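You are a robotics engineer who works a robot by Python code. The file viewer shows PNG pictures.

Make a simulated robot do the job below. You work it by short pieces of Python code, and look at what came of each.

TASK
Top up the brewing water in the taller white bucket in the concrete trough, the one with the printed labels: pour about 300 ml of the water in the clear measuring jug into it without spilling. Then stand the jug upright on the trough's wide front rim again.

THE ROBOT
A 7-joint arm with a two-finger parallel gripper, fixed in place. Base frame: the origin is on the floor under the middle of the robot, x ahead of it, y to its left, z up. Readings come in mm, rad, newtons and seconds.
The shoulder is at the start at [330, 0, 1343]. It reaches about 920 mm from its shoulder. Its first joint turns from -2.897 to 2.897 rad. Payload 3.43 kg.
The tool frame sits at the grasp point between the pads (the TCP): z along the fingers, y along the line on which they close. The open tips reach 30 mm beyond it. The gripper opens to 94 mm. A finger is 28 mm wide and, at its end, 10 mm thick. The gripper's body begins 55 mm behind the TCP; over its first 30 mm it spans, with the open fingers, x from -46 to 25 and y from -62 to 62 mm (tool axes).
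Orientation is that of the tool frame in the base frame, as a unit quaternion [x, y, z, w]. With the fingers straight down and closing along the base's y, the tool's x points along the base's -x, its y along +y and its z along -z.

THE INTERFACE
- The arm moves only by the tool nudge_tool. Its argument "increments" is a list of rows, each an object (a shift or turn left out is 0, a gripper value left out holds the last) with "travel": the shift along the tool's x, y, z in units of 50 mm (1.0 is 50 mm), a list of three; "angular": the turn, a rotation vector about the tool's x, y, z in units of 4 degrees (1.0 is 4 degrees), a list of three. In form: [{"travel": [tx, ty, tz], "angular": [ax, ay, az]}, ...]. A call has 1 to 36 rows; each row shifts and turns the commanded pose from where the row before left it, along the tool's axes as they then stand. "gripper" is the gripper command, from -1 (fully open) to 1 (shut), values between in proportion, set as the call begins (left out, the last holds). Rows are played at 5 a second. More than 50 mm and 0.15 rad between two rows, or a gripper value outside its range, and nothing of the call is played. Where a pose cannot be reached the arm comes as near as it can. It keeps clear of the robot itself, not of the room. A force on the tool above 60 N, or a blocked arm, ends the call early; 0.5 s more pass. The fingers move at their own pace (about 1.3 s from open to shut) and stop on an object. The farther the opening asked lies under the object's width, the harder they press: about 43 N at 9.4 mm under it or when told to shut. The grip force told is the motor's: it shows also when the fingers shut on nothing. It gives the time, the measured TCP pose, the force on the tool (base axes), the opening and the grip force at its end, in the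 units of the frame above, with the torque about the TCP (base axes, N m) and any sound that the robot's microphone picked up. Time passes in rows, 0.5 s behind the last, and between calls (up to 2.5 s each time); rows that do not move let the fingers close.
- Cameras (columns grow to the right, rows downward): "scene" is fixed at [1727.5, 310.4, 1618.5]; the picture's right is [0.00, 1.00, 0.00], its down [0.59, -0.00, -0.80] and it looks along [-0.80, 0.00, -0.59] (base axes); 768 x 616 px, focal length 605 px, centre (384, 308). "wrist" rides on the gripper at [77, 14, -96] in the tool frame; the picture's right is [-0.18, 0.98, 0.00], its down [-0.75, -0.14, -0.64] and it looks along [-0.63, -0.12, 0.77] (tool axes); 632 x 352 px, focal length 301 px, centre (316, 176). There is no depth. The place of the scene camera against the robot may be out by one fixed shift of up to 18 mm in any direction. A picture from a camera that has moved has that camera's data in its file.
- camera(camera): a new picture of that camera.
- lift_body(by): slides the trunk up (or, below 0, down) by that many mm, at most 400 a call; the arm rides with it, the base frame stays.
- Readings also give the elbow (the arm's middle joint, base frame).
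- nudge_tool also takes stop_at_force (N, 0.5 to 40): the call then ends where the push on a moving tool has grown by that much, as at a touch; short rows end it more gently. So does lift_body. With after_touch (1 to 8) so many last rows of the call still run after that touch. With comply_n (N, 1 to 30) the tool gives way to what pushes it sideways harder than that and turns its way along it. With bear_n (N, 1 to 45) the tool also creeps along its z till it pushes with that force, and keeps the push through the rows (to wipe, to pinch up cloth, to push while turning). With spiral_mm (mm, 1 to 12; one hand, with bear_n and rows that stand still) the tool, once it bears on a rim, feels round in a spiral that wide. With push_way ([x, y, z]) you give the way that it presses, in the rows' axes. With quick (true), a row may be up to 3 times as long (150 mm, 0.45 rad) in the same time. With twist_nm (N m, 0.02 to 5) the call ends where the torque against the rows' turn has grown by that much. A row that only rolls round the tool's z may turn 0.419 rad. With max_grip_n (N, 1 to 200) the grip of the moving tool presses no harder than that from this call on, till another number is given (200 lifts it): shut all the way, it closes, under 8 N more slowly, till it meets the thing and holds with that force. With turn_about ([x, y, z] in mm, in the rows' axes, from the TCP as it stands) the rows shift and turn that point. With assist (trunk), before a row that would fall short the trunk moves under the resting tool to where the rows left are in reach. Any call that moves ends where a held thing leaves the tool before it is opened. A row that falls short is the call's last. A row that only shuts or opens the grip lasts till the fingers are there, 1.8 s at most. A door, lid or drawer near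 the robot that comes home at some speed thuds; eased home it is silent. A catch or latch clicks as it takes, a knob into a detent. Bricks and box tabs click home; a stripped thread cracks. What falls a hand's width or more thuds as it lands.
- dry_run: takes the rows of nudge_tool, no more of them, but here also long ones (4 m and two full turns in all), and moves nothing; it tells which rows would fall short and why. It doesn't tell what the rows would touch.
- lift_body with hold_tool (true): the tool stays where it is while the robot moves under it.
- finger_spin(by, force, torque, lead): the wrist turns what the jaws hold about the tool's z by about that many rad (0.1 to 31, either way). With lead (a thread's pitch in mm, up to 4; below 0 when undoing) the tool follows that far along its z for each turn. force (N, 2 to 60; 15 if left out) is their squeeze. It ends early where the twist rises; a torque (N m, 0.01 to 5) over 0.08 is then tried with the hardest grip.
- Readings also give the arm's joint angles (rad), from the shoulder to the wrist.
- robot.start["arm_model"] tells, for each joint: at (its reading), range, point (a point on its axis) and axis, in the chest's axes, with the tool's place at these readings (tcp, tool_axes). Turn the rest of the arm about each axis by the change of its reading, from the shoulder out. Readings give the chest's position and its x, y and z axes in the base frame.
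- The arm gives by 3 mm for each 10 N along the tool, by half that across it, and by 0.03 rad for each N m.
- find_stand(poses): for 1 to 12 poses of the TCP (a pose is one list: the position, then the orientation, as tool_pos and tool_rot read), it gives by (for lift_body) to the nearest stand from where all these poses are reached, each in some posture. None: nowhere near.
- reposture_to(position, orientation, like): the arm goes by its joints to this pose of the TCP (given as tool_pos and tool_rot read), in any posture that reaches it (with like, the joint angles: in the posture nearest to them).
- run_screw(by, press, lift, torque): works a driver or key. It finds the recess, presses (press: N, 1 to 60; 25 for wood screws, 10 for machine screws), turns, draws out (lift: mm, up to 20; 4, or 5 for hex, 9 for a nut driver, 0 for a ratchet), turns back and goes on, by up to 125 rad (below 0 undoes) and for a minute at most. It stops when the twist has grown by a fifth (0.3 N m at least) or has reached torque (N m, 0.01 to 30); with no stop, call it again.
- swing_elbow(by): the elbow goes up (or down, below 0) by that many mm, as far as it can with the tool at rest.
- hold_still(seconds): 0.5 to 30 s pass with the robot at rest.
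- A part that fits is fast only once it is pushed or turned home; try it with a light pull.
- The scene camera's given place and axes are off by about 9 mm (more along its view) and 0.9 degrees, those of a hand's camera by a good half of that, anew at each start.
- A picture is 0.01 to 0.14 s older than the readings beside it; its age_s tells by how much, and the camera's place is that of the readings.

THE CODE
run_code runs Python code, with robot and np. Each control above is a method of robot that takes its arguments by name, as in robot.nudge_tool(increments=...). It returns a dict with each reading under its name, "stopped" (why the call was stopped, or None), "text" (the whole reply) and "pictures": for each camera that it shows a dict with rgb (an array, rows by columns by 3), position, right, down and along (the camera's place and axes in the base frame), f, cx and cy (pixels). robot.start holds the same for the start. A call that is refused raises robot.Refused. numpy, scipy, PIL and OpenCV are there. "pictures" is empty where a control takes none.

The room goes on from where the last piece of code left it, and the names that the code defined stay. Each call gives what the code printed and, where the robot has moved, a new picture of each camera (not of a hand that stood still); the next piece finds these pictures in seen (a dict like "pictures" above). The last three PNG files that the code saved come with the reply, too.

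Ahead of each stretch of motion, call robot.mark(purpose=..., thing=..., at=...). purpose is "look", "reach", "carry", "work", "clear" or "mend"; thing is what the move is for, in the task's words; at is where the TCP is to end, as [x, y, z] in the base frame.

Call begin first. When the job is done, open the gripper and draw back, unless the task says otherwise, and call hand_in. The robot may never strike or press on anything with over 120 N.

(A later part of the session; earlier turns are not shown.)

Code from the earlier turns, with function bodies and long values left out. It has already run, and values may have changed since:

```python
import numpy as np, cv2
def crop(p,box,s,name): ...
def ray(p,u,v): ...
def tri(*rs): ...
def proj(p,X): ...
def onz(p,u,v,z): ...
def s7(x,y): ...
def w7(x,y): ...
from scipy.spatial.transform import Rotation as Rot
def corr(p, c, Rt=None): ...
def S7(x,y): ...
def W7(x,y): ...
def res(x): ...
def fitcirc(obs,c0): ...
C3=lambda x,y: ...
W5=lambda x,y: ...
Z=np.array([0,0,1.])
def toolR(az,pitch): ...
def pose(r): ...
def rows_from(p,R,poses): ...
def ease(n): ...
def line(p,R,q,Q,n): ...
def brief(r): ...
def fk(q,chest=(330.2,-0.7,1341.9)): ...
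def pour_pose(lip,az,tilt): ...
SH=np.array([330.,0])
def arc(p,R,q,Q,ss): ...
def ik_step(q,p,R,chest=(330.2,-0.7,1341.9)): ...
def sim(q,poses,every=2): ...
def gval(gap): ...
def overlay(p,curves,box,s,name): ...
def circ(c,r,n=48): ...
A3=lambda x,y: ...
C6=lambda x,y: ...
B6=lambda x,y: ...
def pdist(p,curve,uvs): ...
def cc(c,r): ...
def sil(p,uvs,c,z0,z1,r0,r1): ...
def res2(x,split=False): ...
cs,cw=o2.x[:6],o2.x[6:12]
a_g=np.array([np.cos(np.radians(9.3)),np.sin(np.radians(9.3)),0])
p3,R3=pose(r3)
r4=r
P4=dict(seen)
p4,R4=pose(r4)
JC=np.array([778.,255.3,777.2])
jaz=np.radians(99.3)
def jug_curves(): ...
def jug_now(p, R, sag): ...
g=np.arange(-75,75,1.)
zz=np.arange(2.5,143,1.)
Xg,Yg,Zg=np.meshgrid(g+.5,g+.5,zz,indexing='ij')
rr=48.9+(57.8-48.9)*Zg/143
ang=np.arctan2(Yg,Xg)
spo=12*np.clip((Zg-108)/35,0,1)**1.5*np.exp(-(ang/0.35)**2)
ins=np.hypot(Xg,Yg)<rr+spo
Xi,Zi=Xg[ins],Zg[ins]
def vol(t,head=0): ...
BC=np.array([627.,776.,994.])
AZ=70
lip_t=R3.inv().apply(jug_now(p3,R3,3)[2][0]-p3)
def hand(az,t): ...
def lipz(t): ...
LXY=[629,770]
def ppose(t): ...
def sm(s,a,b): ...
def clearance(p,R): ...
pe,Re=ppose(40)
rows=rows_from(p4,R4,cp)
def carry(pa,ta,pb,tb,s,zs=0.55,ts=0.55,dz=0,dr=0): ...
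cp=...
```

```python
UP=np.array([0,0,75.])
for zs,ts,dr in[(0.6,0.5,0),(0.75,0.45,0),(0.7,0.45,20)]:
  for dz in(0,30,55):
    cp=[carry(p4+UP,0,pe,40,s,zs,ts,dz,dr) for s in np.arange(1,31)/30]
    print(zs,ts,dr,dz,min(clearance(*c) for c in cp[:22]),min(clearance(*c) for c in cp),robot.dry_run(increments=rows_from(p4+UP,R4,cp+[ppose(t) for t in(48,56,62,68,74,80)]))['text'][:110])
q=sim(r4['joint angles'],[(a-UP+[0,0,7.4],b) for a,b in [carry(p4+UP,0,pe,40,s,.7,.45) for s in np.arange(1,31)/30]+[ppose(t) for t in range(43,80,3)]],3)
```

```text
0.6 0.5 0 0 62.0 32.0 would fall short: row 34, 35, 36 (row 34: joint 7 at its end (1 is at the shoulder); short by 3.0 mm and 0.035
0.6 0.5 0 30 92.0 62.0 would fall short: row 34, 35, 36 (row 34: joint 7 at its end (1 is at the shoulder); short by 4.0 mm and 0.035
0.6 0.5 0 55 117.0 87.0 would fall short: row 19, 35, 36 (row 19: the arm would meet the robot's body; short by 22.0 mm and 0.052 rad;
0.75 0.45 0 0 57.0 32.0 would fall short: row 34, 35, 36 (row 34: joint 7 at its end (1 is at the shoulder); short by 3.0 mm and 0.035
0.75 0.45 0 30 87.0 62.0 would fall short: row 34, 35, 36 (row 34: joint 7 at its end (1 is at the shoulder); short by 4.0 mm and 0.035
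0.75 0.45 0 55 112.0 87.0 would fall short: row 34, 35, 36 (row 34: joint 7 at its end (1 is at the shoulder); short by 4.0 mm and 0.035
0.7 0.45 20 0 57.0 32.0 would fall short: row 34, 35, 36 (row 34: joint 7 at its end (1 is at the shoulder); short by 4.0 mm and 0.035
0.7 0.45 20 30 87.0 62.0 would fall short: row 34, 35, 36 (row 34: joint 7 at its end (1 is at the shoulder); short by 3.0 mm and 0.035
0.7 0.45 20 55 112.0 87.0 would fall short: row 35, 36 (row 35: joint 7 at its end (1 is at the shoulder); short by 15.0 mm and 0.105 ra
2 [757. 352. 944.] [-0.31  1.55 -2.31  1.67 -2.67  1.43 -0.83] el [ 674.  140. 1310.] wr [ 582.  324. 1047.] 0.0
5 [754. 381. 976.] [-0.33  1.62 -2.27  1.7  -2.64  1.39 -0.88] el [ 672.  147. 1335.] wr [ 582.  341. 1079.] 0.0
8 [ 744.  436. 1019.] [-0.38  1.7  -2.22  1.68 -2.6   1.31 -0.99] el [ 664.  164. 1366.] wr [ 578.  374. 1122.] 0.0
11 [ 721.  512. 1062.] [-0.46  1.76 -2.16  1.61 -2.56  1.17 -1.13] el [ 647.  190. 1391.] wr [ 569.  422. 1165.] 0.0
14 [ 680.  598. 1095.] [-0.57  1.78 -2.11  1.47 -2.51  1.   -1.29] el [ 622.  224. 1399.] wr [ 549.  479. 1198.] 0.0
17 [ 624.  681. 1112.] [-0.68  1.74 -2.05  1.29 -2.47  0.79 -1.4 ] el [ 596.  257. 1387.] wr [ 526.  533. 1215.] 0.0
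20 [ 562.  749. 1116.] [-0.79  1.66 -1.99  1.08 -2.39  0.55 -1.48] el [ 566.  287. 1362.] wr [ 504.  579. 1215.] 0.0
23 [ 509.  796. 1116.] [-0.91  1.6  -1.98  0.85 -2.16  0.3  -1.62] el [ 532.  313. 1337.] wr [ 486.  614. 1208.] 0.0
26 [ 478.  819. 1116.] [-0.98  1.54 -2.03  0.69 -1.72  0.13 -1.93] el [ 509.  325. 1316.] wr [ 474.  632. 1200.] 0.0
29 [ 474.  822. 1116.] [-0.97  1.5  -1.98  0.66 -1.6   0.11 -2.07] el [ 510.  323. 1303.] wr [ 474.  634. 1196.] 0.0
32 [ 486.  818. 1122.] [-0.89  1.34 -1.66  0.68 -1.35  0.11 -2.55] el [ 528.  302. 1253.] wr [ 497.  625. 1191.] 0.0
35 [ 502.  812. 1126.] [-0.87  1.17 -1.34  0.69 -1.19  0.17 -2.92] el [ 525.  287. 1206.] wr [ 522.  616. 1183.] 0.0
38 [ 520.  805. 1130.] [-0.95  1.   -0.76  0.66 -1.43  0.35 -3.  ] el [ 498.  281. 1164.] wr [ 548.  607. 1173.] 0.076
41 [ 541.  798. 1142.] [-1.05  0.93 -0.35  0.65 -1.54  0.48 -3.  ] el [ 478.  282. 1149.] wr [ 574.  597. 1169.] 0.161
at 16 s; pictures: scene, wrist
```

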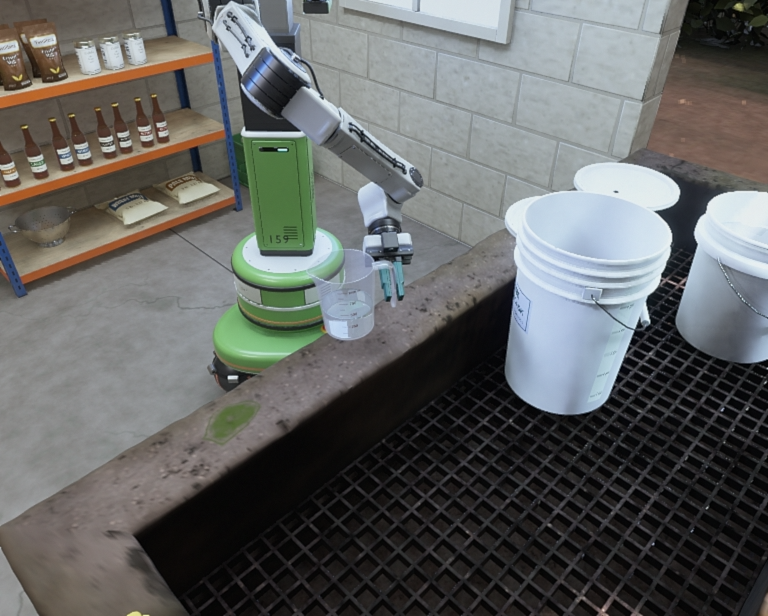

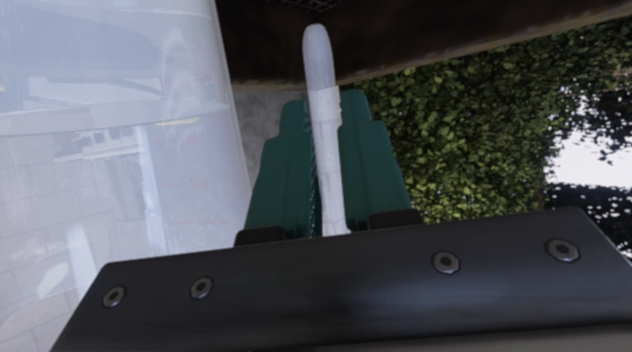

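```python
def carry(pa,ta,pb,tb,s,zs=0.6,ts=0.55,dz=0,dr=0,zm=1128):
    a0,a1=[np.arctan2(*(v[:2]-SH)[::-1]) for v in(pa,pb)];r0,r1=[np.linalg.norm(v[:2]-SH) for v in (pa,pb)]
    h=sm(s,0.05,0.95);a=a0+(a1-a0)*h;r=r0+(r1-r0)*h+dr*np.sin(np.pi*h)
    k=sm(s,ts,1)
    z=pa[2]+(zm+dz-pa[2])*sm(s,0,zs)+(pb[2]-zm)*k
    return np.array([SH[0]+r*np.cos(a),SH[1]+r*np.sin(a),z]),hand(9.3+(AZ-9.3)*sm(s,0.05,0.9),ta+(tb-ta)*k)
for AZ in(58,64,70):
  pe,Re=ppose(40)
  for dz in(0,25,45):
    cp=[carry(p4,0,pe,40,s,0.6,0.55,dz,10) for s in np.arange(1,31)/30]
    print(AZ,dz,min(clearance(*c) for c in cp[:22]),min(clearance(*c) for c in cp),robot.dry_run(increments=rows_from(p4,R4,cp+[ppose(t) for t in(48,56,62,68,76,84)]))['text'][:110])
  q=sim(r4['joint angles'],[(a+[0,0,7.4],b) for a,b in [carry(p4,0,pe,40,s,.6,.55,0,10) for s in np.arange(1,31)/30]+[ppose(t) for t in range(43,80,3)]],6)
```

```text
58 0 33.0 29.0 every row is in reach
58 25 58.0 54.0 would fall short: row 17 (row 17: the arm would meet the robot's body; short by 11.0 mm and 0.017 rad; another
58 45 78.0 74.0 would fall short: row 17 (row 17: the arm would meet the robot's body; short by 19.0 mm and 0.035 rad; another
5 [758. 384. 983.] [-0.33  1.63 -2.26  1.69 -2.62  1.4  -0.89] el [ 672.  148. 1339.] wr [ 584.  346. 1086.] 0.0
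11 [ 735.  526. 1085.] [-0.48  1.77 -2.12  1.52 -2.48  1.19 -1.19] el [ 641.  197. 1396.] wr [ 576.  448. 1188.] 0.0
17 [ 641.  707. 1137.] [-0.79  1.72 -2.01  1.06 -2.35  0.92 -1.58] el [ 565.  286. 1381.] wr [ 515.  583. 1240.] 0.0
23 [ 524.  826. 1168.] [-1.03  1.59 -1.79  0.62 -2.18  0.56 -1.77] el [ 489.  336. 1340.] wr [ 458.  657. 1263.] 0.0
29 [ 488.  853. 1191.] [-1.08  1.54 -1.67  0.51 -2.07  0.4  -1.77] el [ 472.  344. 1328.] wr [ 449.  669. 1271.] 0.0
35 [ 513.  838. 1201.] [-0.92  1.51 -1.6   0.69 -2.2   0.26 -1.45] el [ 523.  317. 1317.] wr [ 492.  642. 1258.] 0.0
41 [ 549.  815. 1217.] [-0.78  1.41 -1.45  0.81 -2.26  0.13 -1.31] el [ 564.  285. 1289.] wr [ 539.  612. 1244.] 0.0
64 0 33.0 29.0 every row is in reach
64 25 58.0 54.0 would fall short: row 18 (row 18: the arm would meet the robot's body; short by 32.0 mm and 0.052 rad; another
64 45 78.0 74.0 would fall short: row 18 (row 18: the arm would meet the robot's body; short by 32.0 mm and 0.052 rad; another
5 [757. 383. 983.] [-0.33  1.63 -2.26  1.69 -2.63  1.39 -0.89] el [ 672.  147. 1340.] wr [ 584.  344. 1086.] 0.0
11 [ 730.  523. 1085.] [-0.46  1.78 -2.13  1.56 -2.49  1.17 -1.18] el [ 644.  192. 1400.] wr [ 574.  439. 1188.] 0.0
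17 [ 634.  698. 1137.] [-0.75  1.75 -2.03  1.16 -2.36  0.88 -1.56] el [ 576.  275. 1392.] wr [ 517.  565. 1240.] 0.0
23 [ 516.  812. 1168.] [-0.95  1.62 -1.84  0.77 -2.14  0.5  -1.78] el [ 517.  322. 1350.] wr [ 467.  638. 1263.] 0.0
29 [ 480.  838. 1191.] [-0.98  1.56 -1.72  0.67 -1.98  0.35 -1.84] el [ 505.  329. 1332.] wr [ 461.  651. 1271.] 0.0
35 [ 507.  825. 1201.] [-0.86  1.47 -1.62  0.74 -1.78  0.18 -1.9 ] el [ 542.  303. 1305.] wr [ 506.  628. 1258.] 0.0
41 [ 545.  807. 1217.] [-0.79  1.21 -1.22  0.79 -1.3   0.16 -2.58] el [ 552.  274. 1224.] wr [ 556.  604. 1244.] 0.0
70 0 33.0 29.0 every row is in reach
70 25 58.0 54.0 every row is in reach
70 45 78.0 74.0 would fall short: row 18 (row 18: the arm would meet the robot's body; short by 9.0 mm and 0.017 rad; another 
5 [756. 382. 983.] [-0.33  1.63 -2.27  1.7  -2.63  1.39 -0.89] el [ 673.  146. 1341.] wr [ 583.  342. 1086.] 0.0
11 [ 726.  519. 1085.] [-0.45  1.79 -2.14  1.6  -2.51  1.15 -1.17] el [ 646.  187. 1405.] wr [ 574.  429. 1188.] 0.0
17 [ 628.  688. 1137.] [-0.71  1.78 -2.05  1.24 -2.38  0.82 -1.54] el [ 586.  264. 1402.] wr [ 521.  547. 1240.] 0.0
23 [ 510.  798. 1168.] [-0.88  1.66 -1.9   0.88 -2.06  0.42 -1.83] el [ 537.  309. 1362.] wr [ 479.  619. 1263.] 0.0
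29 [ 474.  822. 1191.] [-0.91  1.57 -1.78  0.77 -1.76  0.28 -2.03] el [ 529.  314. 1335.] wr [ 474.  634. 1271.] 0.0
35 [ 502.  812. 1201.] [-0.81  1.37 -1.5   0.79 -1.4   0.2  -2.46] el [ 555.  288. 1272.] wr [ 522.  616. 1258.] 0.0
41 [ 541.  798. 1217.] [-0.79  1.16 -1.12  0.8  -1.13  0.28 -2.86] el [ 549.  269. 1208.] wr [ 574.  597. 1244.] 0.0
at 16 s; pictures: scene, wrist
```

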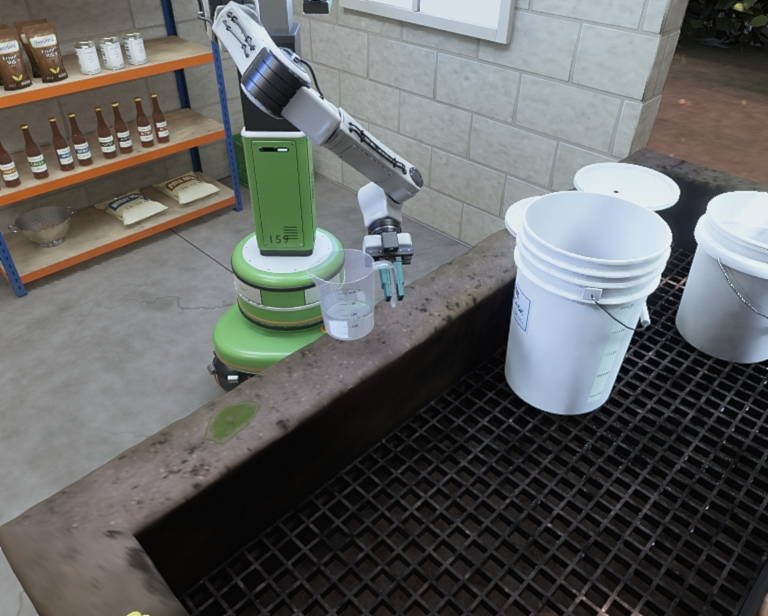

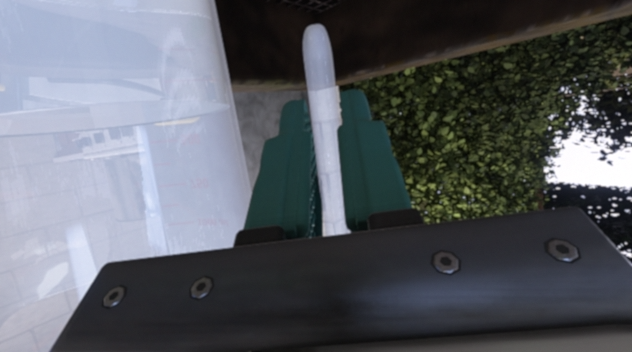

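```python
AZ=70;pe,Re=ppose(40)
cp=[carry(p4,0,pe,40,s,0.6,0.55,8,10) for s in np.arange(1,35)/34]
rows=rows_from(p4,R4,cp)
d=robot.dry_run(increments=rows);print(d['text'])
if 'every row' in d['text']:
    robot.mark(purpose='carry',thing='clear measuring jug',at=[float(v) for v in cp[-1][0]])
    r=robot.nudge_tool(increments=rows);brief(r)
    r=robot.hold_still(seconds=3);brief(r);r5=r
    p,R=pose(r);print(p-cp[-1][0],np.degrees((R*Re.inv()).as_rotvec()))
```

```text
every row is in reach
{'stopped': "stopped in row 22: the arm was blocked (arm near the robot's body); the commanded pose is now the measured one", 'time': 21.3, 'tool_pos': [630.7, 684.5, 1139.2], 'tool_rot': [-0.389, 0.778, 0.219, 0.442], 'ft_force': [0.3, 0.4, -6.3], 'torque': [0.31, 0.42, -0.01], 'finger_gap': 13.7, 'finger_force': 42.7, 'joint angles': [-0.604, 1.621, -1.761, 1.281, -2.492, 0.958, -1.761], 'elbow': [614.8, 241.5, 1352.1], "joints allow a turn about the tool's z of": [5.236, 0.0], 'trunk travel left (down, up)': [-537.0, 73.0], 'chest position': [330.0, -0.1, 1338.1], 'stops so far': 1, 'stopped in row 22': "the arm was blocked (arm near the robot's body); the commanded pose is now the measured one"}
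{'stopped': None, 'time': 24.3, 'tool_pos': [632.4, 684.5, 1138.9], 'tool_rot': [-0.387, 0.779, 0.217, 0.443], 'ft_force': [0.4, -0.1, -6.4], 'mean force': [0.07, 0.25, -5.71], 'torque': [0.3, 0.44, -0.01], 'finger_gap': 13.6, 'finger_force': 42.7, 'joint angles': [-0.604, 1.623, -1.761, 1.281, -2.492, 0.958, -1.761], 'elbow': [614.8, 241.5, 1352.1], 'trunk travel left (down, up)': [-537.0, 73.0], 'chest position': [330.0, -0.5, 1338.1], 'stops so far': 1}
[ 158.259 -137.689  -52.487] [-19.352 -33.916 -16.374]
at 24 s; pictures: scene, wrist
```

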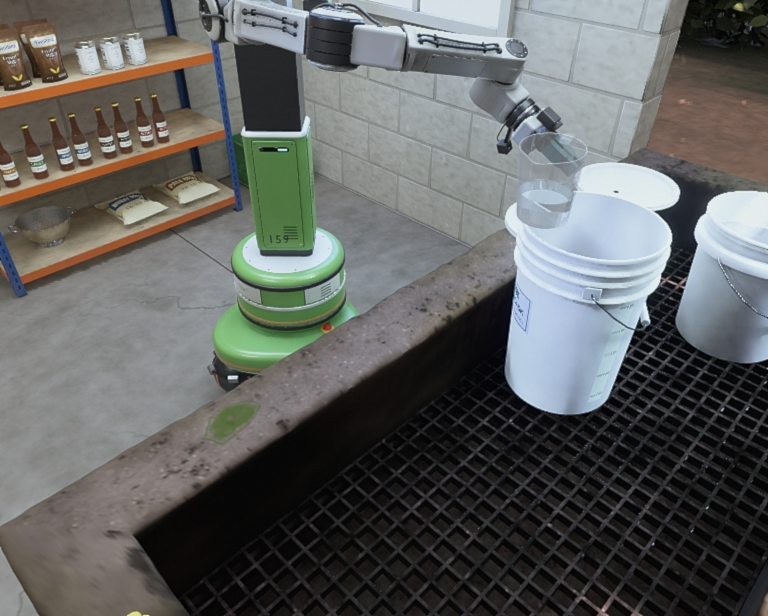

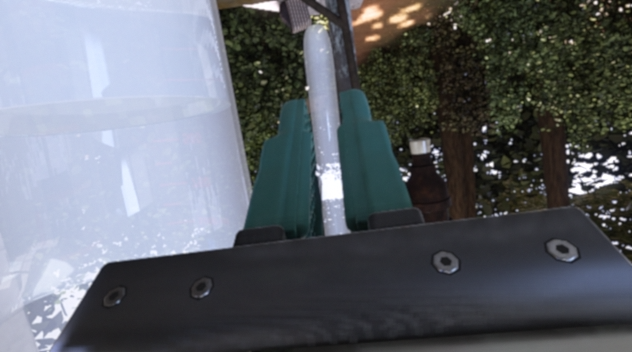

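```python
p5,R5=pose(r5);P5=dict(seen)
crop(P5['scene'],(170,0,400,150),5,'a.png')
overlay(corr(P5['scene'],cs),jug_now(p5,R5,4)+[circ(BC,144.7)],(440,20,700,280),4,'b.png')
def az_t(R):
    M=R*R3.inv();a=M.apply(a_g);az=np.degrees(np.arctan2(a[1],a[0]))
    u=M.apply(Z);sd=np.cross(a,Z)
    return az,np.degrees(np.arctan2(u@sd,u[2])),np.degrees(np.arcsin(a[2]))
print(az_t(R5))
def dr(ps,p=None,R=None):
    return robot.dry_run(increments=rows_from(p5 if p is None else p,R5 if R is None else R,ps))['text'][:150]
for nm,v in dict(xp=[20,0,0],xm=[-20,0,0],yp=[0,20,0],ym=[0,-20,0],zp=[0,0,20],zm=[0,0,-20]).items():
    print(nm,dr([(p5+np.array(v)*k,R5) for k in(.5,1,2,3)]))
for nm,ax in dict(yaw=Z,tilt=(R5*R3.inv()).apply(a_g),roll=R5.apply(Z)).items():
  for sg in(1,-1):
    print(nm,sg,dr([(p5,Rot.from_rotvec(ax*sg*np.radians(k))*R5) for k in(2,5,10,20)]))
print('on',dr(line(p5,R5,pe,Re,20)+[ppose(t) for t in(48,56,62,68,76,84)]))
```

```text
(np.float64(52.70005981445942), np.float64(1.0966555604506478), np.float64(-0.7472619638639845))
xp every row is in reach
xm every row is in reach
yp every row is in reach
ym every row is in reach
zp every row is in reach
zm every row is in reach
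yaw 1 every row is in reach
yaw -1 every row is in reach
tilt 1 every row is in reach
tilt -1 every row is in reach
roll 1 every row is in reach
roll -1 every row is in reach
on every row is in reach
at 24 s; pictures: scene, wrist, a.png, b.png
```

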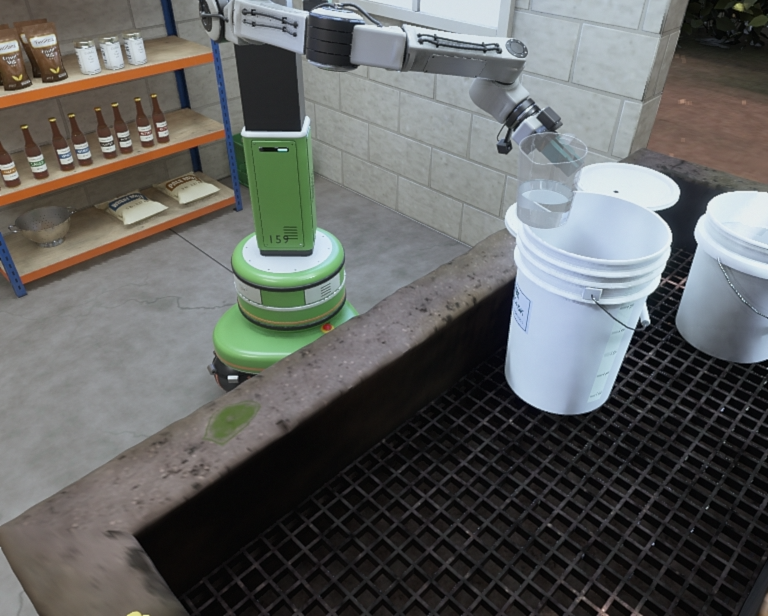

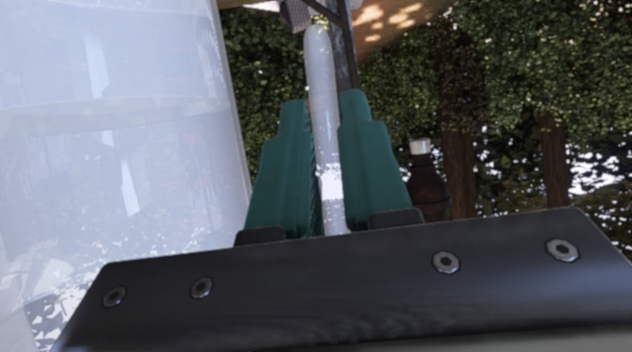

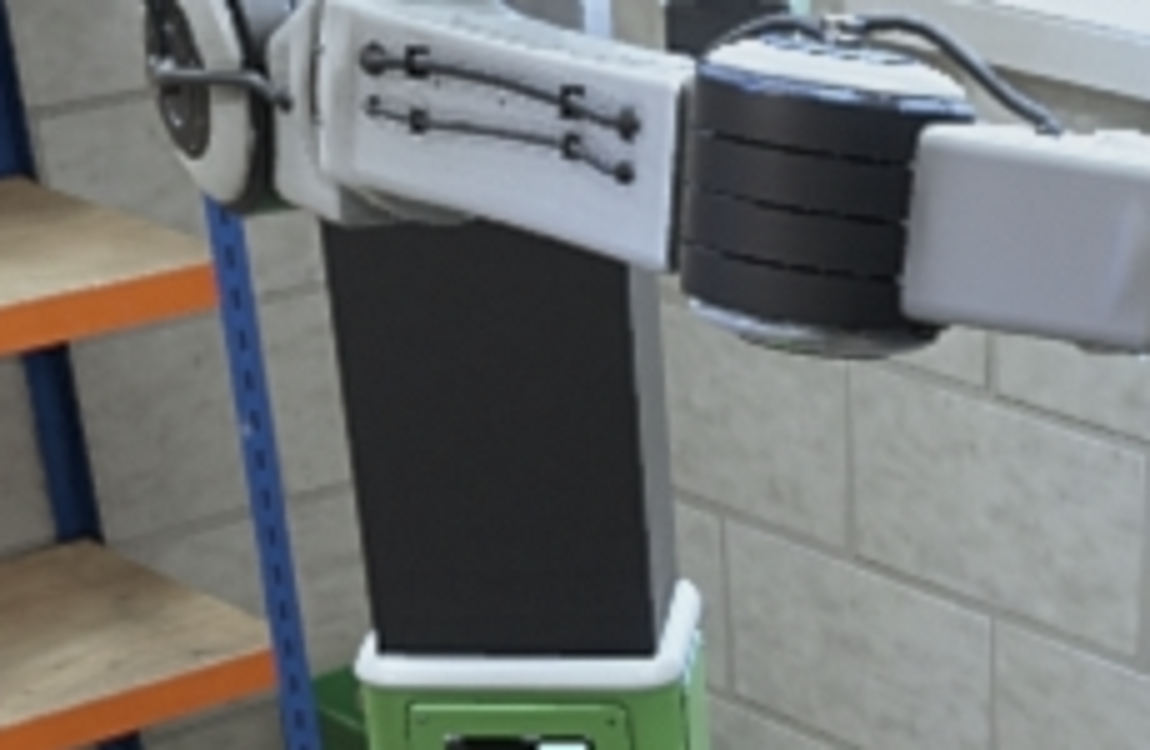

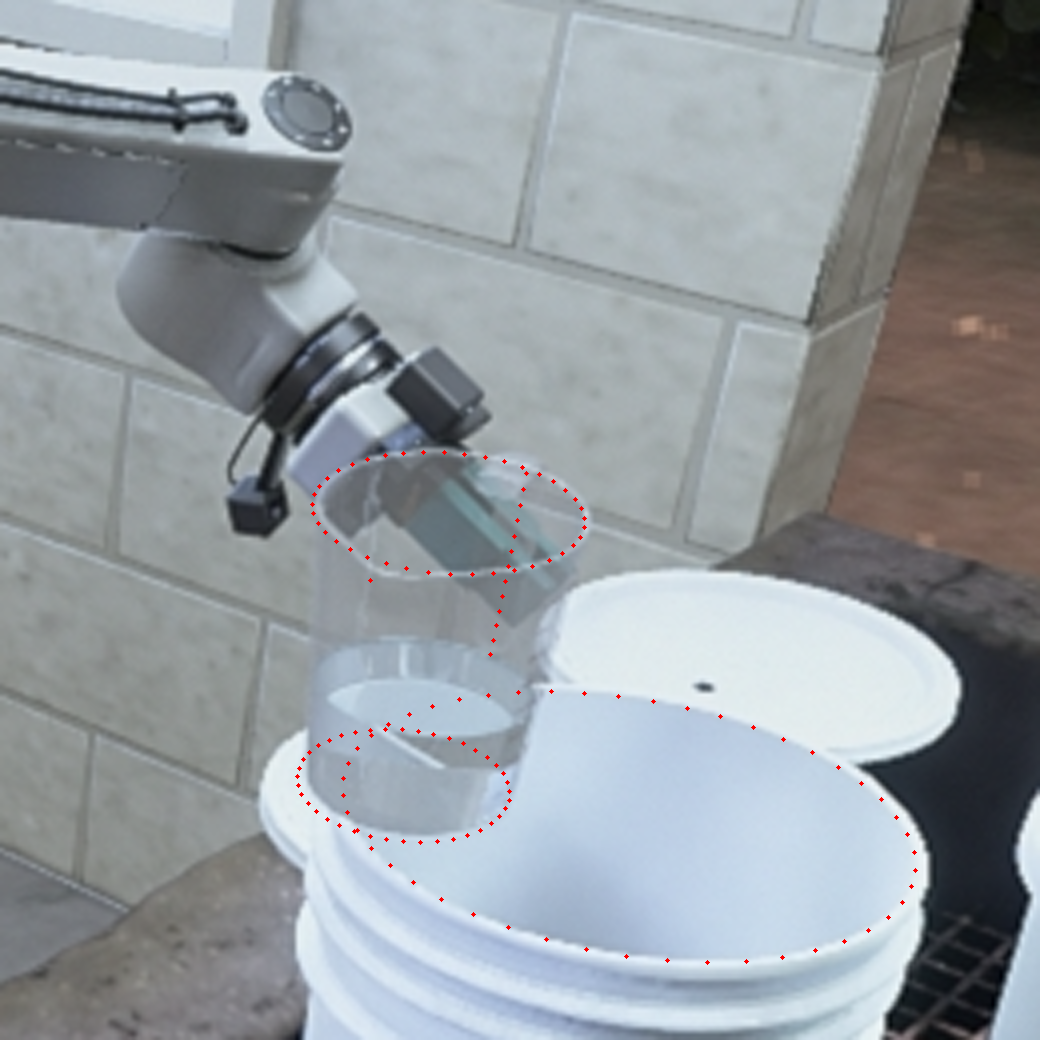

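```python
az5,t5,_=az_t(R5)
def cont(s):
    h=sm(s,0,1);k=sm(s,0.15,1)
    p=p5+(pe-p5)*h;p[2]=p5[2]+(pe[2]+6-p5[2])*k
    Rn=hand(az5+(AZ-az5)*h,t5+(40-t5)*k)
    e=(R5*hand(az5,t5).inv()).as_rotvec()
    return p,Rot.from_rotvec(e*(1-h))*Rn
cp=[cont(s) for s in np.arange(1,25)/24]
print([float(clearance(*c)) for c in cp])
t=dr(cp+[ppose(t) for t in(48,56,62,68,76,84)]);print(t)
if 'every row' in t:
    robot.mark(purpose='carry',thing='clear measuring jug',at=[float(v) for v in cp[-1][0]])
    r=robot.nudge_tool(increments=rows_from(p5,R5,cp));brief(r)
    if r['stopped'] is None:
        r=robot.hold_still(seconds=3);brief(r)
    r6=r
    p,R=pose(r);print(p-cp[-1][0],az_t(R))
```

```text
[56.0, 56.0, 55.0, 55.0, 54.0, 52.0, 51.0, 49.0, 47.0, 45.0, 43.0, 41.0, 39.0, 38.0, 37.0, 36.0, 36.0, 36.0, 36.0, 37.0, 37.0, 38.0, 38.0, 38.0]
every row is in reach
{'stopped': None, 'time': 29.4, 'tool_pos': [473.5, 821.7, 1188.8], 'tool_rot': [-0.334, 0.765, 0.503, 0.224], 'ft_force': [1.0, -0.8, -5.6], 'torque': [0.07, 0.3, -0.02], 'finger_gap': 13.6, 'finger_force': 43.0, 'joint angles': [-0.887, 1.403, -1.374, 0.812, -2.08, 0.445, -2.128], 'elbow': [531.8, 307.3, 1288.1], "joints allow a turn about the tool's z of": [5.934, -0.349], 'trunk travel left (down, up)': [-537.0, 73.0], 'chest position': [330.5, 1.4, 1342.6], 'stops so far': 1}
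{'stopped': None, 'time': 32.4, 'tool_pos': [473.6, 821.7, 1188.8], 'tool_rot': [-0.334, 0.766, 0.501, 0.225], 'ft_force': [-0.2, -0.1, -5.0], 'mean force': [0.17, 0.0, -5.42], 'torque': [0.08, 0.28, 0.0], 'finger_gap': 13.6, 'finger_force': 42.7, 'joint angles': [-0.887, 1.403, -1.374, 0.812, -2.08, 0.445, -2.128], 'elbow': [531.8, 307.3, 1288.1], 'trunk travel left (down, up)': [-537.0, 73.0], 'chest position': [330.5, 1.4, 1342.6], 'stops so far': 1}
[-0.541 -0.489 -0.587] (np.float64(69.66086983246903), np.float64(39.488362789811056), np.float64(-0.09834496986106885))
at 32 s; pictures: scene, wrist
```

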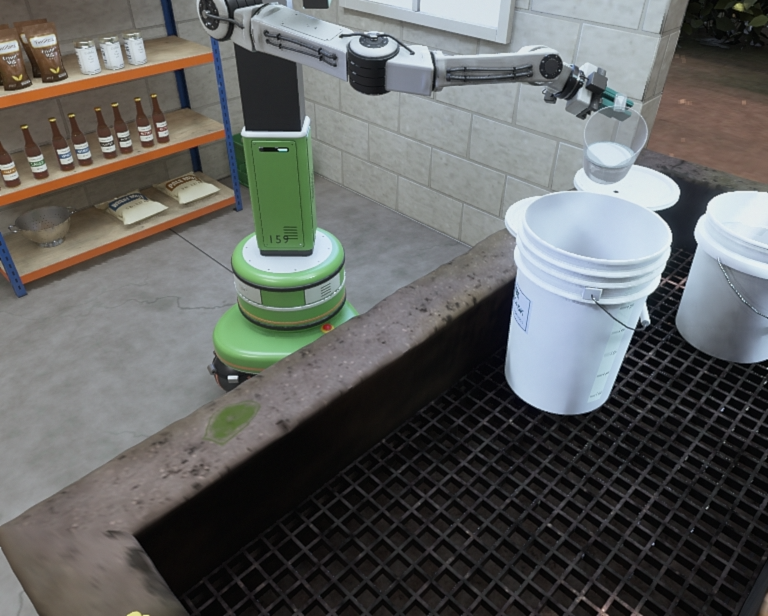

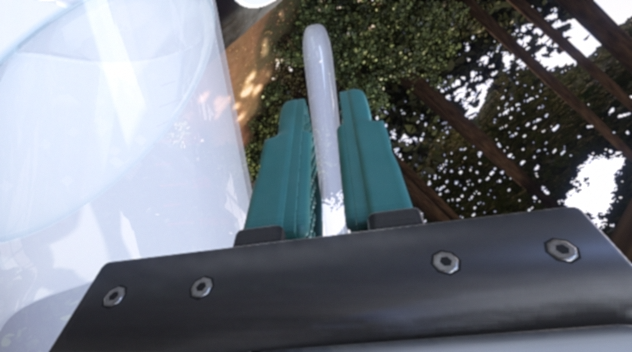

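```python
p6,R6=pose(r6);P6=dict(seen)
J=jug_now(p6,R6,3.5);lip=J[2][0];print(lip)
fall=np.array([[lip[0],lip[1],z] for z in np.arange(lip[2],990,-12)])
overlay(corr(P6['scene'],cs),J+[circ(BC,144.7),fall,BC[None]],(500,50,700,280),5,'a.png')
crop(P6['scene'],(560,80,670,200),8,'b.png')
print(dr([ppose(t) for t in np.arange(41,77,1.)],p6,R6))
```

```text
[ 628.132  768.475 1120.428]
every row is in reach
at 32 s; pictures: scene, wrist, a.png, b.png
```

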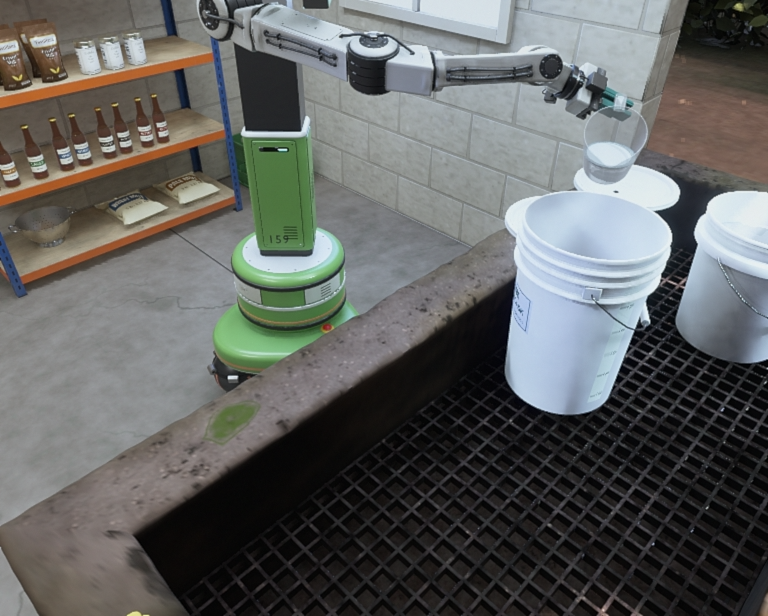

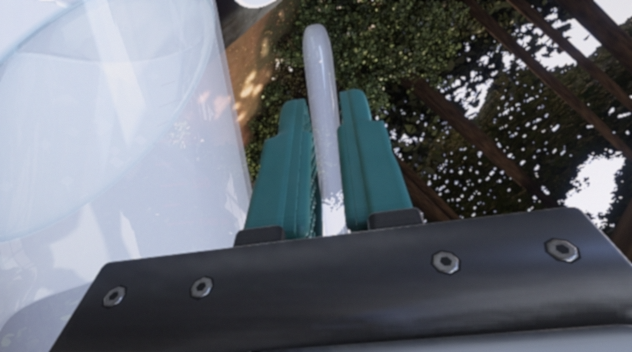

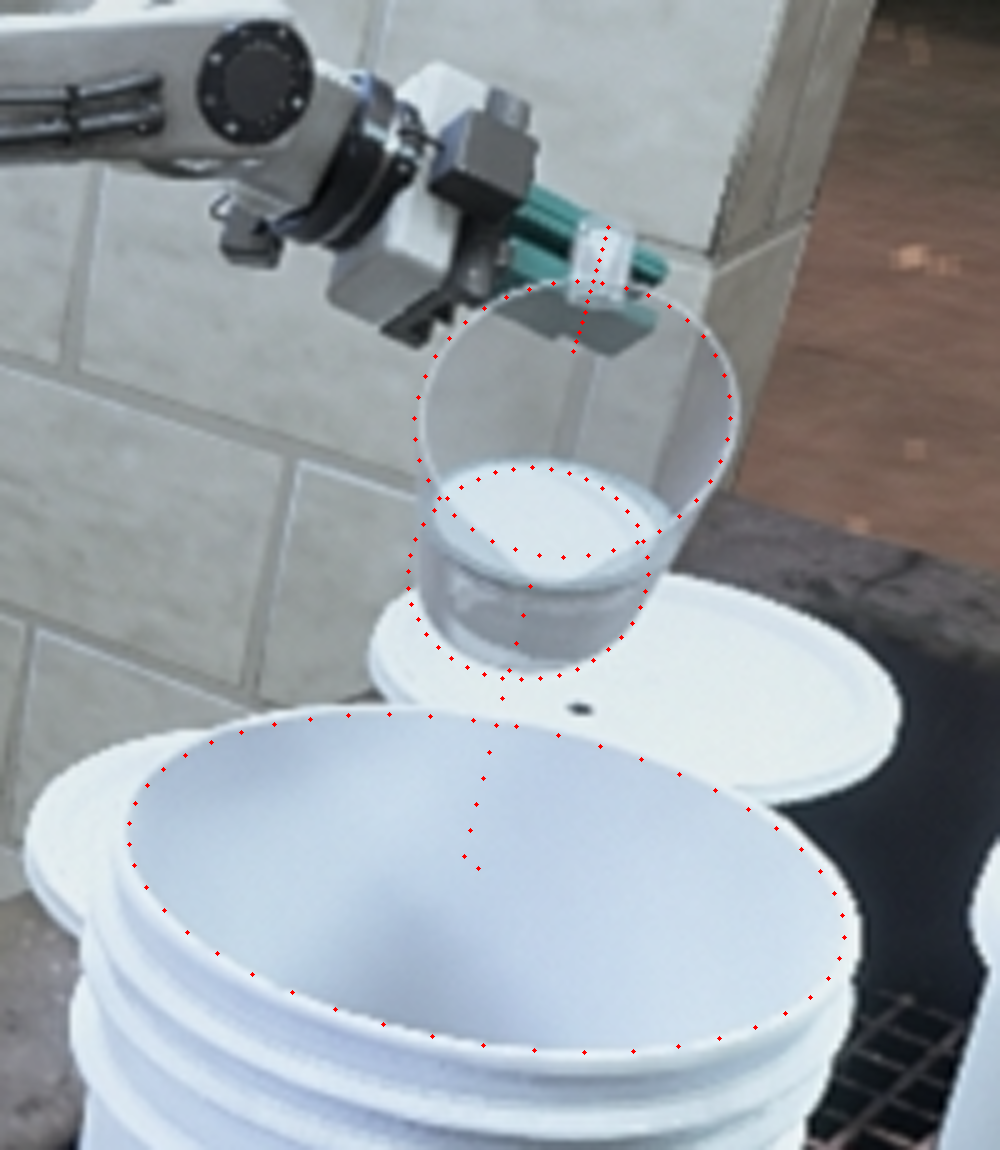

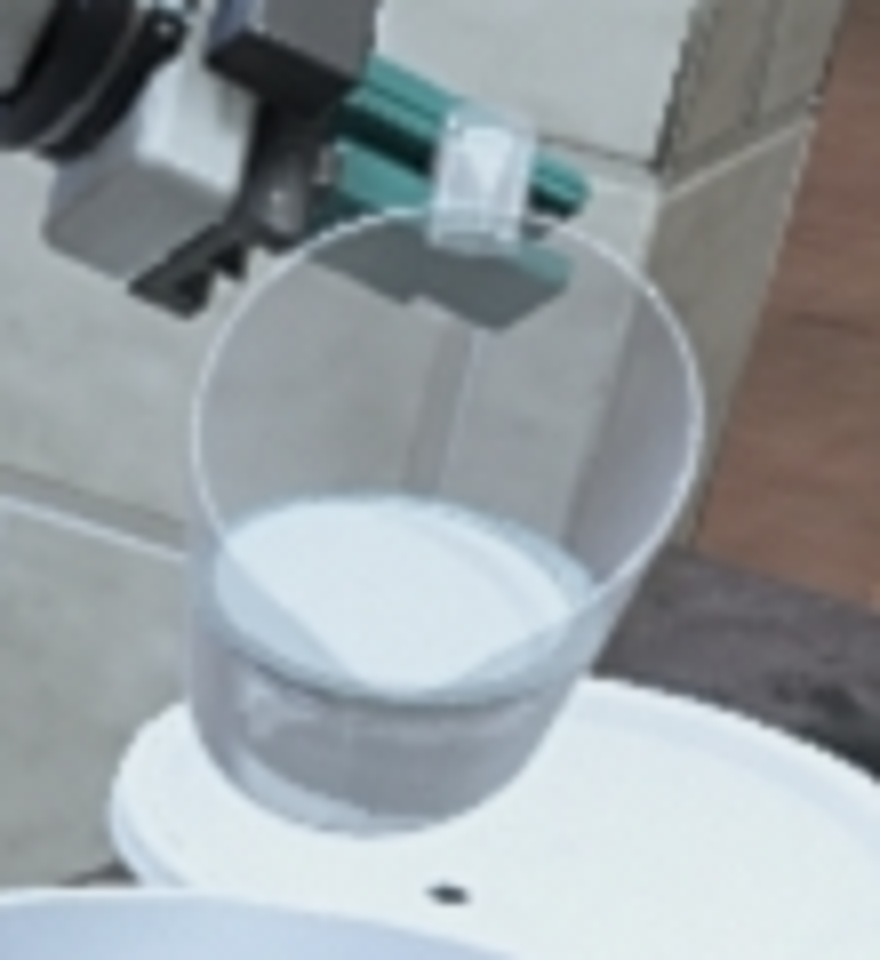

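```python
def tilt_path(p,R,t1,n):
    t0=az_t(R)[1];q0,Q0=ppose(t0);e=(R*Q0.inv()).as_rotvec();out=[]
    for s in ease(n):
        q,Q=ppose(t0+(t1-t0)*s);out.append((q+(p-q0)*(1-s),Rot.from_rotvec(e*(1-s))*Q))
    return out
cp=tilt_path(p6,R6,60,32)
robot.mark(purpose='work',thing='pour water from the clear measuring jug into the taller white bucket',at=[float(v) for v in cp[-1][0]])
r=robot.nudge_tool(increments=rows_from(p6,R6,cp));brief(r)
mid=robot.camera(camera='scene')['pictures']['scene'];crop(mid,(520,50,700,280),4,'a.png')
r=robot.hold_still(seconds=2);brief(r);r7=r
print(az_t(pose(r)[1]))
```

```text
{'stopped': None, 'time': 39.2, 'tool_pos': [504.7, 810.3, 1194.8], 'tool_rot': [-0.235, 0.757, 0.599, 0.111], 'ft_force': [0.1, 0.5, -4.4], 'torque': [0.03, 0.14, -0.01], 'finger_gap': 13.9, 'finger_force': 43.2, 'joint angles': [-0.827, 1.229, -1.187, 0.791, -1.614, 0.307, -2.536], 'elbow': [544.4, 283.0, 1231.6], "joints allow a turn about the tool's z of": [5.585, -0.349], 'trunk travel left (down, up)': [-537.0, 73.0], 'chest position': [330.5, 1.4, 1342.7], 'stops so far': 1}
{'stopped': None, 'time': 41.2, 'tool_pos': [504.8, 810.3, 1195.0], 'tool_rot': [-0.235, 0.756, 0.6, 0.113], 'ft_force': [-0.5, 0.1, -3.9], 'mean force': [-0.16, -0.06, -4.53], 'torque': [-0.02, 0.1, 0.02], 'finger_gap': 13.9, 'finger_force': 42.8, 'joint angles': [-0.827, 1.23, -1.187, 0.791, -1.616, 0.307, -2.536], 'elbow': [544.4, 283.0, 1231.6], 'trunk travel left (down, up)': [-537.0, 73.0], 'chest position': [330.5, 1.4, 1342.7], 'stops so far': 1}
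(np.float64(70.28130808905378), np.float64(60.07749099216369), np.float64(0.462225372753992))
at 41 s; pictures: scene, wrist, a.png
```

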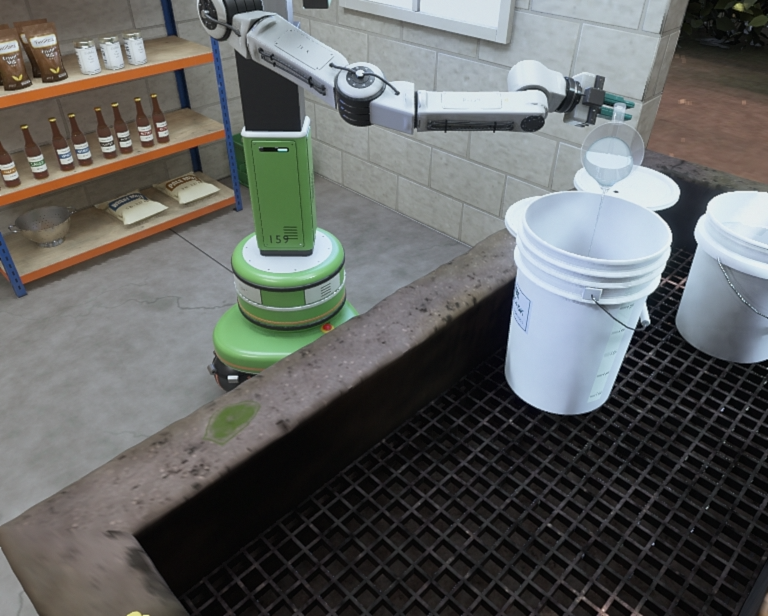

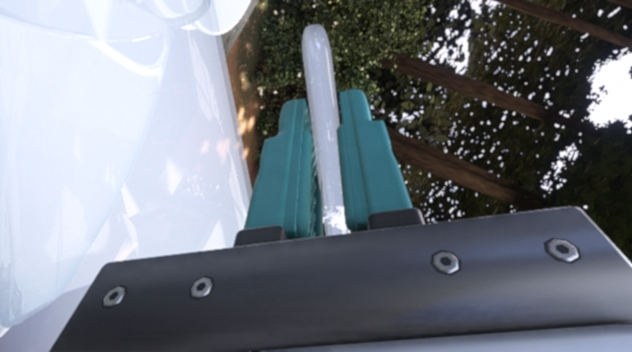

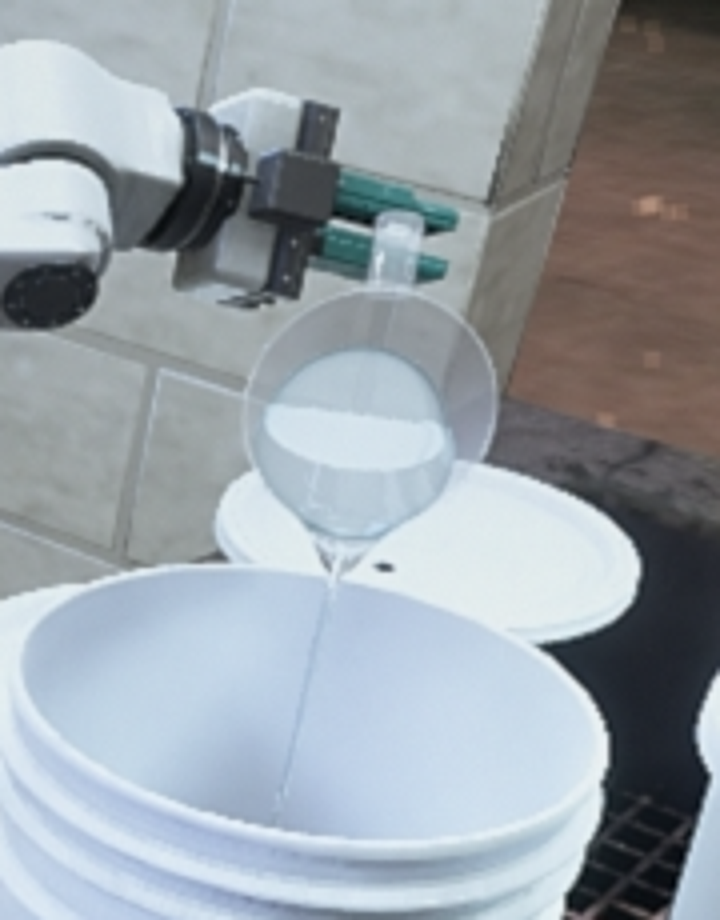

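```python
p7,R7=pose(r7);P7=dict(seen)
ins2=np.hypot(Xg,Yg)<rr;X2,Z2=Xg[ins2],Zg[ins2]
def vol2(t,head=0):
    t=np.radians(t);h=-X2*np.sin(t)+Z2*np.cos(t);return (h<(-57.8*np.sin(t)+143*np.cos(t))+head).sum()/1000
for hd in(0,2,4):print(hd,[(t,round(vol2(t,hd))) for t in range(58,82,2)])
overlay(corr(P7['scene'],cs),jug_now(p7,R7,3.5),(560,80,670,230),7,'a.png')
crop(P7['scene'],(560,80,670,230),7,'b.png')
```

```text
0 [(58, 436), (60, 391), (62, 347), (64, 306), (66, 266), (68, 228), (70, 192), (72, 158), (74, 126), (76, 98), (78, 71), (80, 48)]
2 [(58, 465), (60, 420), (62, 375), (64, 333), (66, 292), (68, 253), (70, 216), (72, 181), (74, 148), (76, 118), (78, 89), (80, 64)]
4 [(58, 495), (60, 449), (62, 404), (64, 361), (66, 319), (68, 279), (70, 240), (72, 204), (74, 170), (76, 138), (78, 109), (80, 82)]
at 41 s; pictures: a.png, b.png
```

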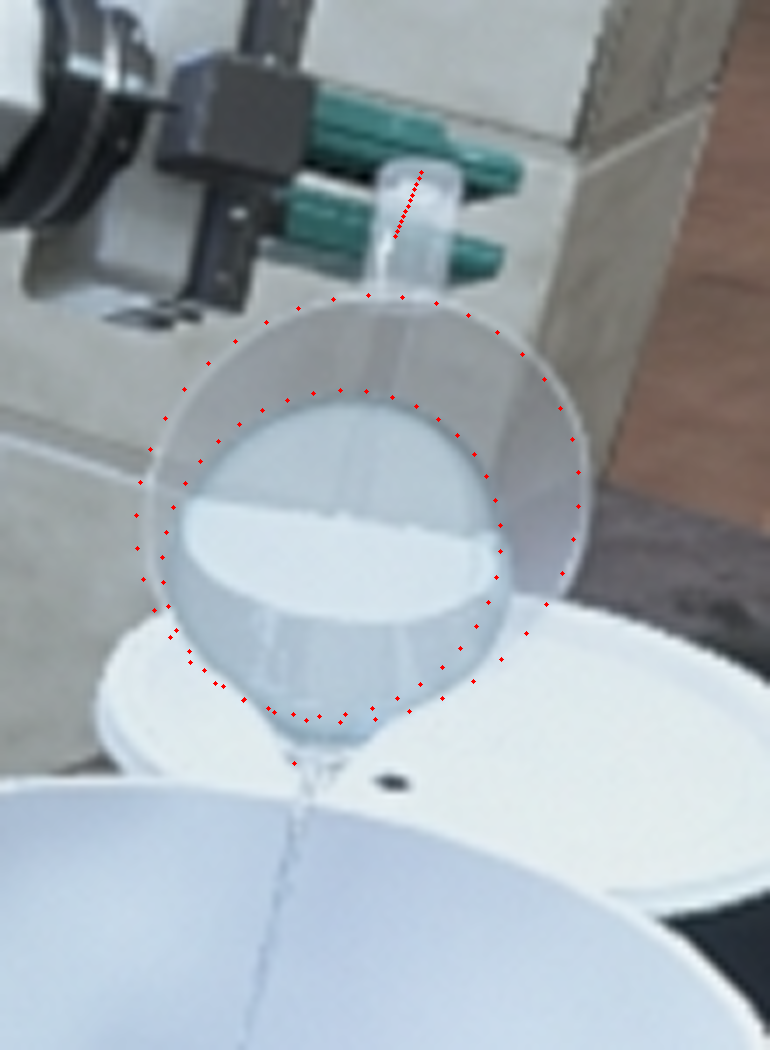

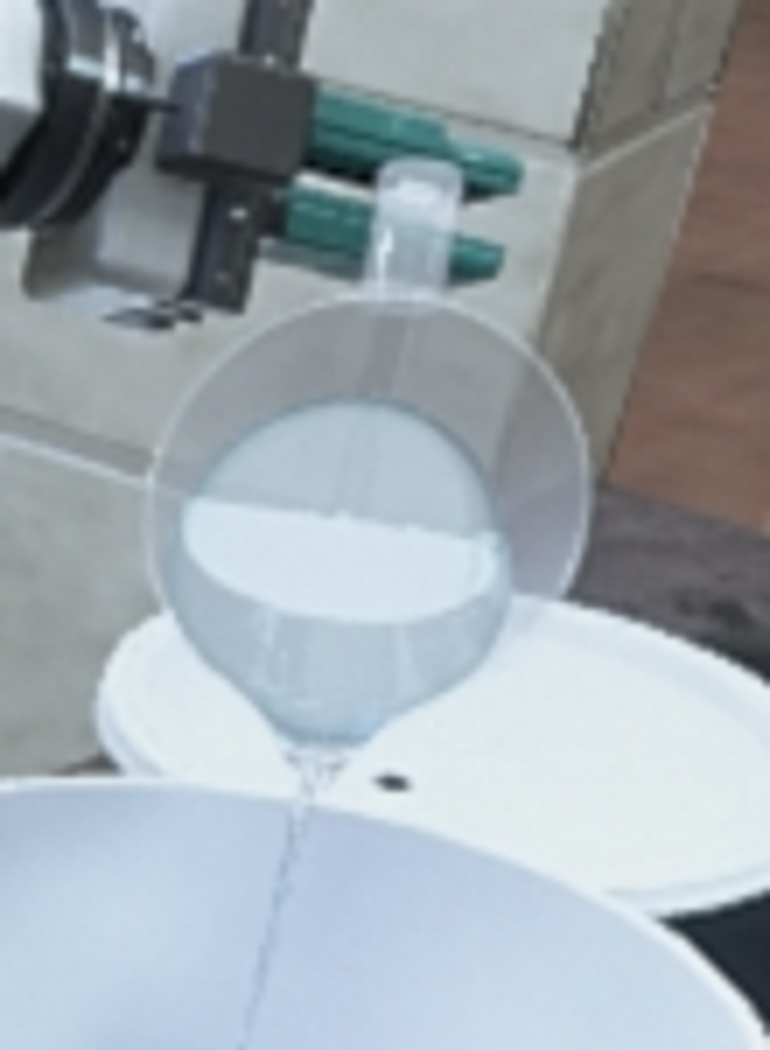

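```python
cp=tilt_path(p7,R7,70,18)
t=dr(cp+[ppose(73),ppose(76)],p7,R7);print(t)
robot.mark(purpose='work',thing='pour water from the clear measuring jug into the taller white bucket',at=[float(v) for v in cp[-1][0]])
r=robot.nudge_tool(increments=rows_from(p7,R7,cp));brief(r)
mid=robot.camera(camera='scene')['pictures']['scene'];crop(mid,(520,50,700,280),4,'a.png')
r=robot.hold_still(seconds=4);brief(r);r8=r
print(az_t(pose(r)[1]))
mid=robot.camera(camera='scene')['pictures']['scene'];crop(mid,(560,80,670,230),7,'b.png')
```

```text
every row is in reach
{'stopped': None, 'time': 44.9, 'tool_pos': [527.2, 802.5, 1199.0], 'tool_rot': [-0.182, 0.749, 0.634, 0.055], 'ft_force': [-0.7, 0.4, -2.7], 'torque': [-0.03, 0.03, -0.01], 'finger_gap': 13.6, 'finger_force': 43.0, 'joint angles': [-0.833, 1.133, -1.021, 0.773, -1.405, 0.333, -2.772], 'elbow': [538.5, 276.5, 1200.3], "joints allow a turn about the tool's z of": [6.283, -0.175], 'trunk travel left (down, up)': [-537.0, 73.0], 'chest position': [330.5, 1.3, 1342.7], 'stops so far': 1}
{'stopped': None, 'time': 48.9, 'tool_pos': [527.4, 802.5, 1199.1], 'tool_rot': [-0.183, 0.749, 0.634, 0.054], 'ft_force': [0.2, -0.3, -2.3], 'mean force': [0.08, 0.01, -2.62], 'torque': [0.03, 0.03, 0.0], 'finger_gap': 13.6, 'finger_force': 42.8, 'joint angles': [-0.833, 1.133, -1.019, 0.773, -1.405, 0.333, -2.772], 'elbow': [540.1, 275.3, 1202.9], 'trunk travel left (down, up)': [-537.0, 73.0], 'chest position': [330.5, 1.3, 1342.7], 'stops so far': 1}
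(np.float64(70.45477741180686), np.float64(69.89721654797331), np.float64(-0.37163358001252933))
at 49 s; pictures: scene, wrist, a.png, b.png
```

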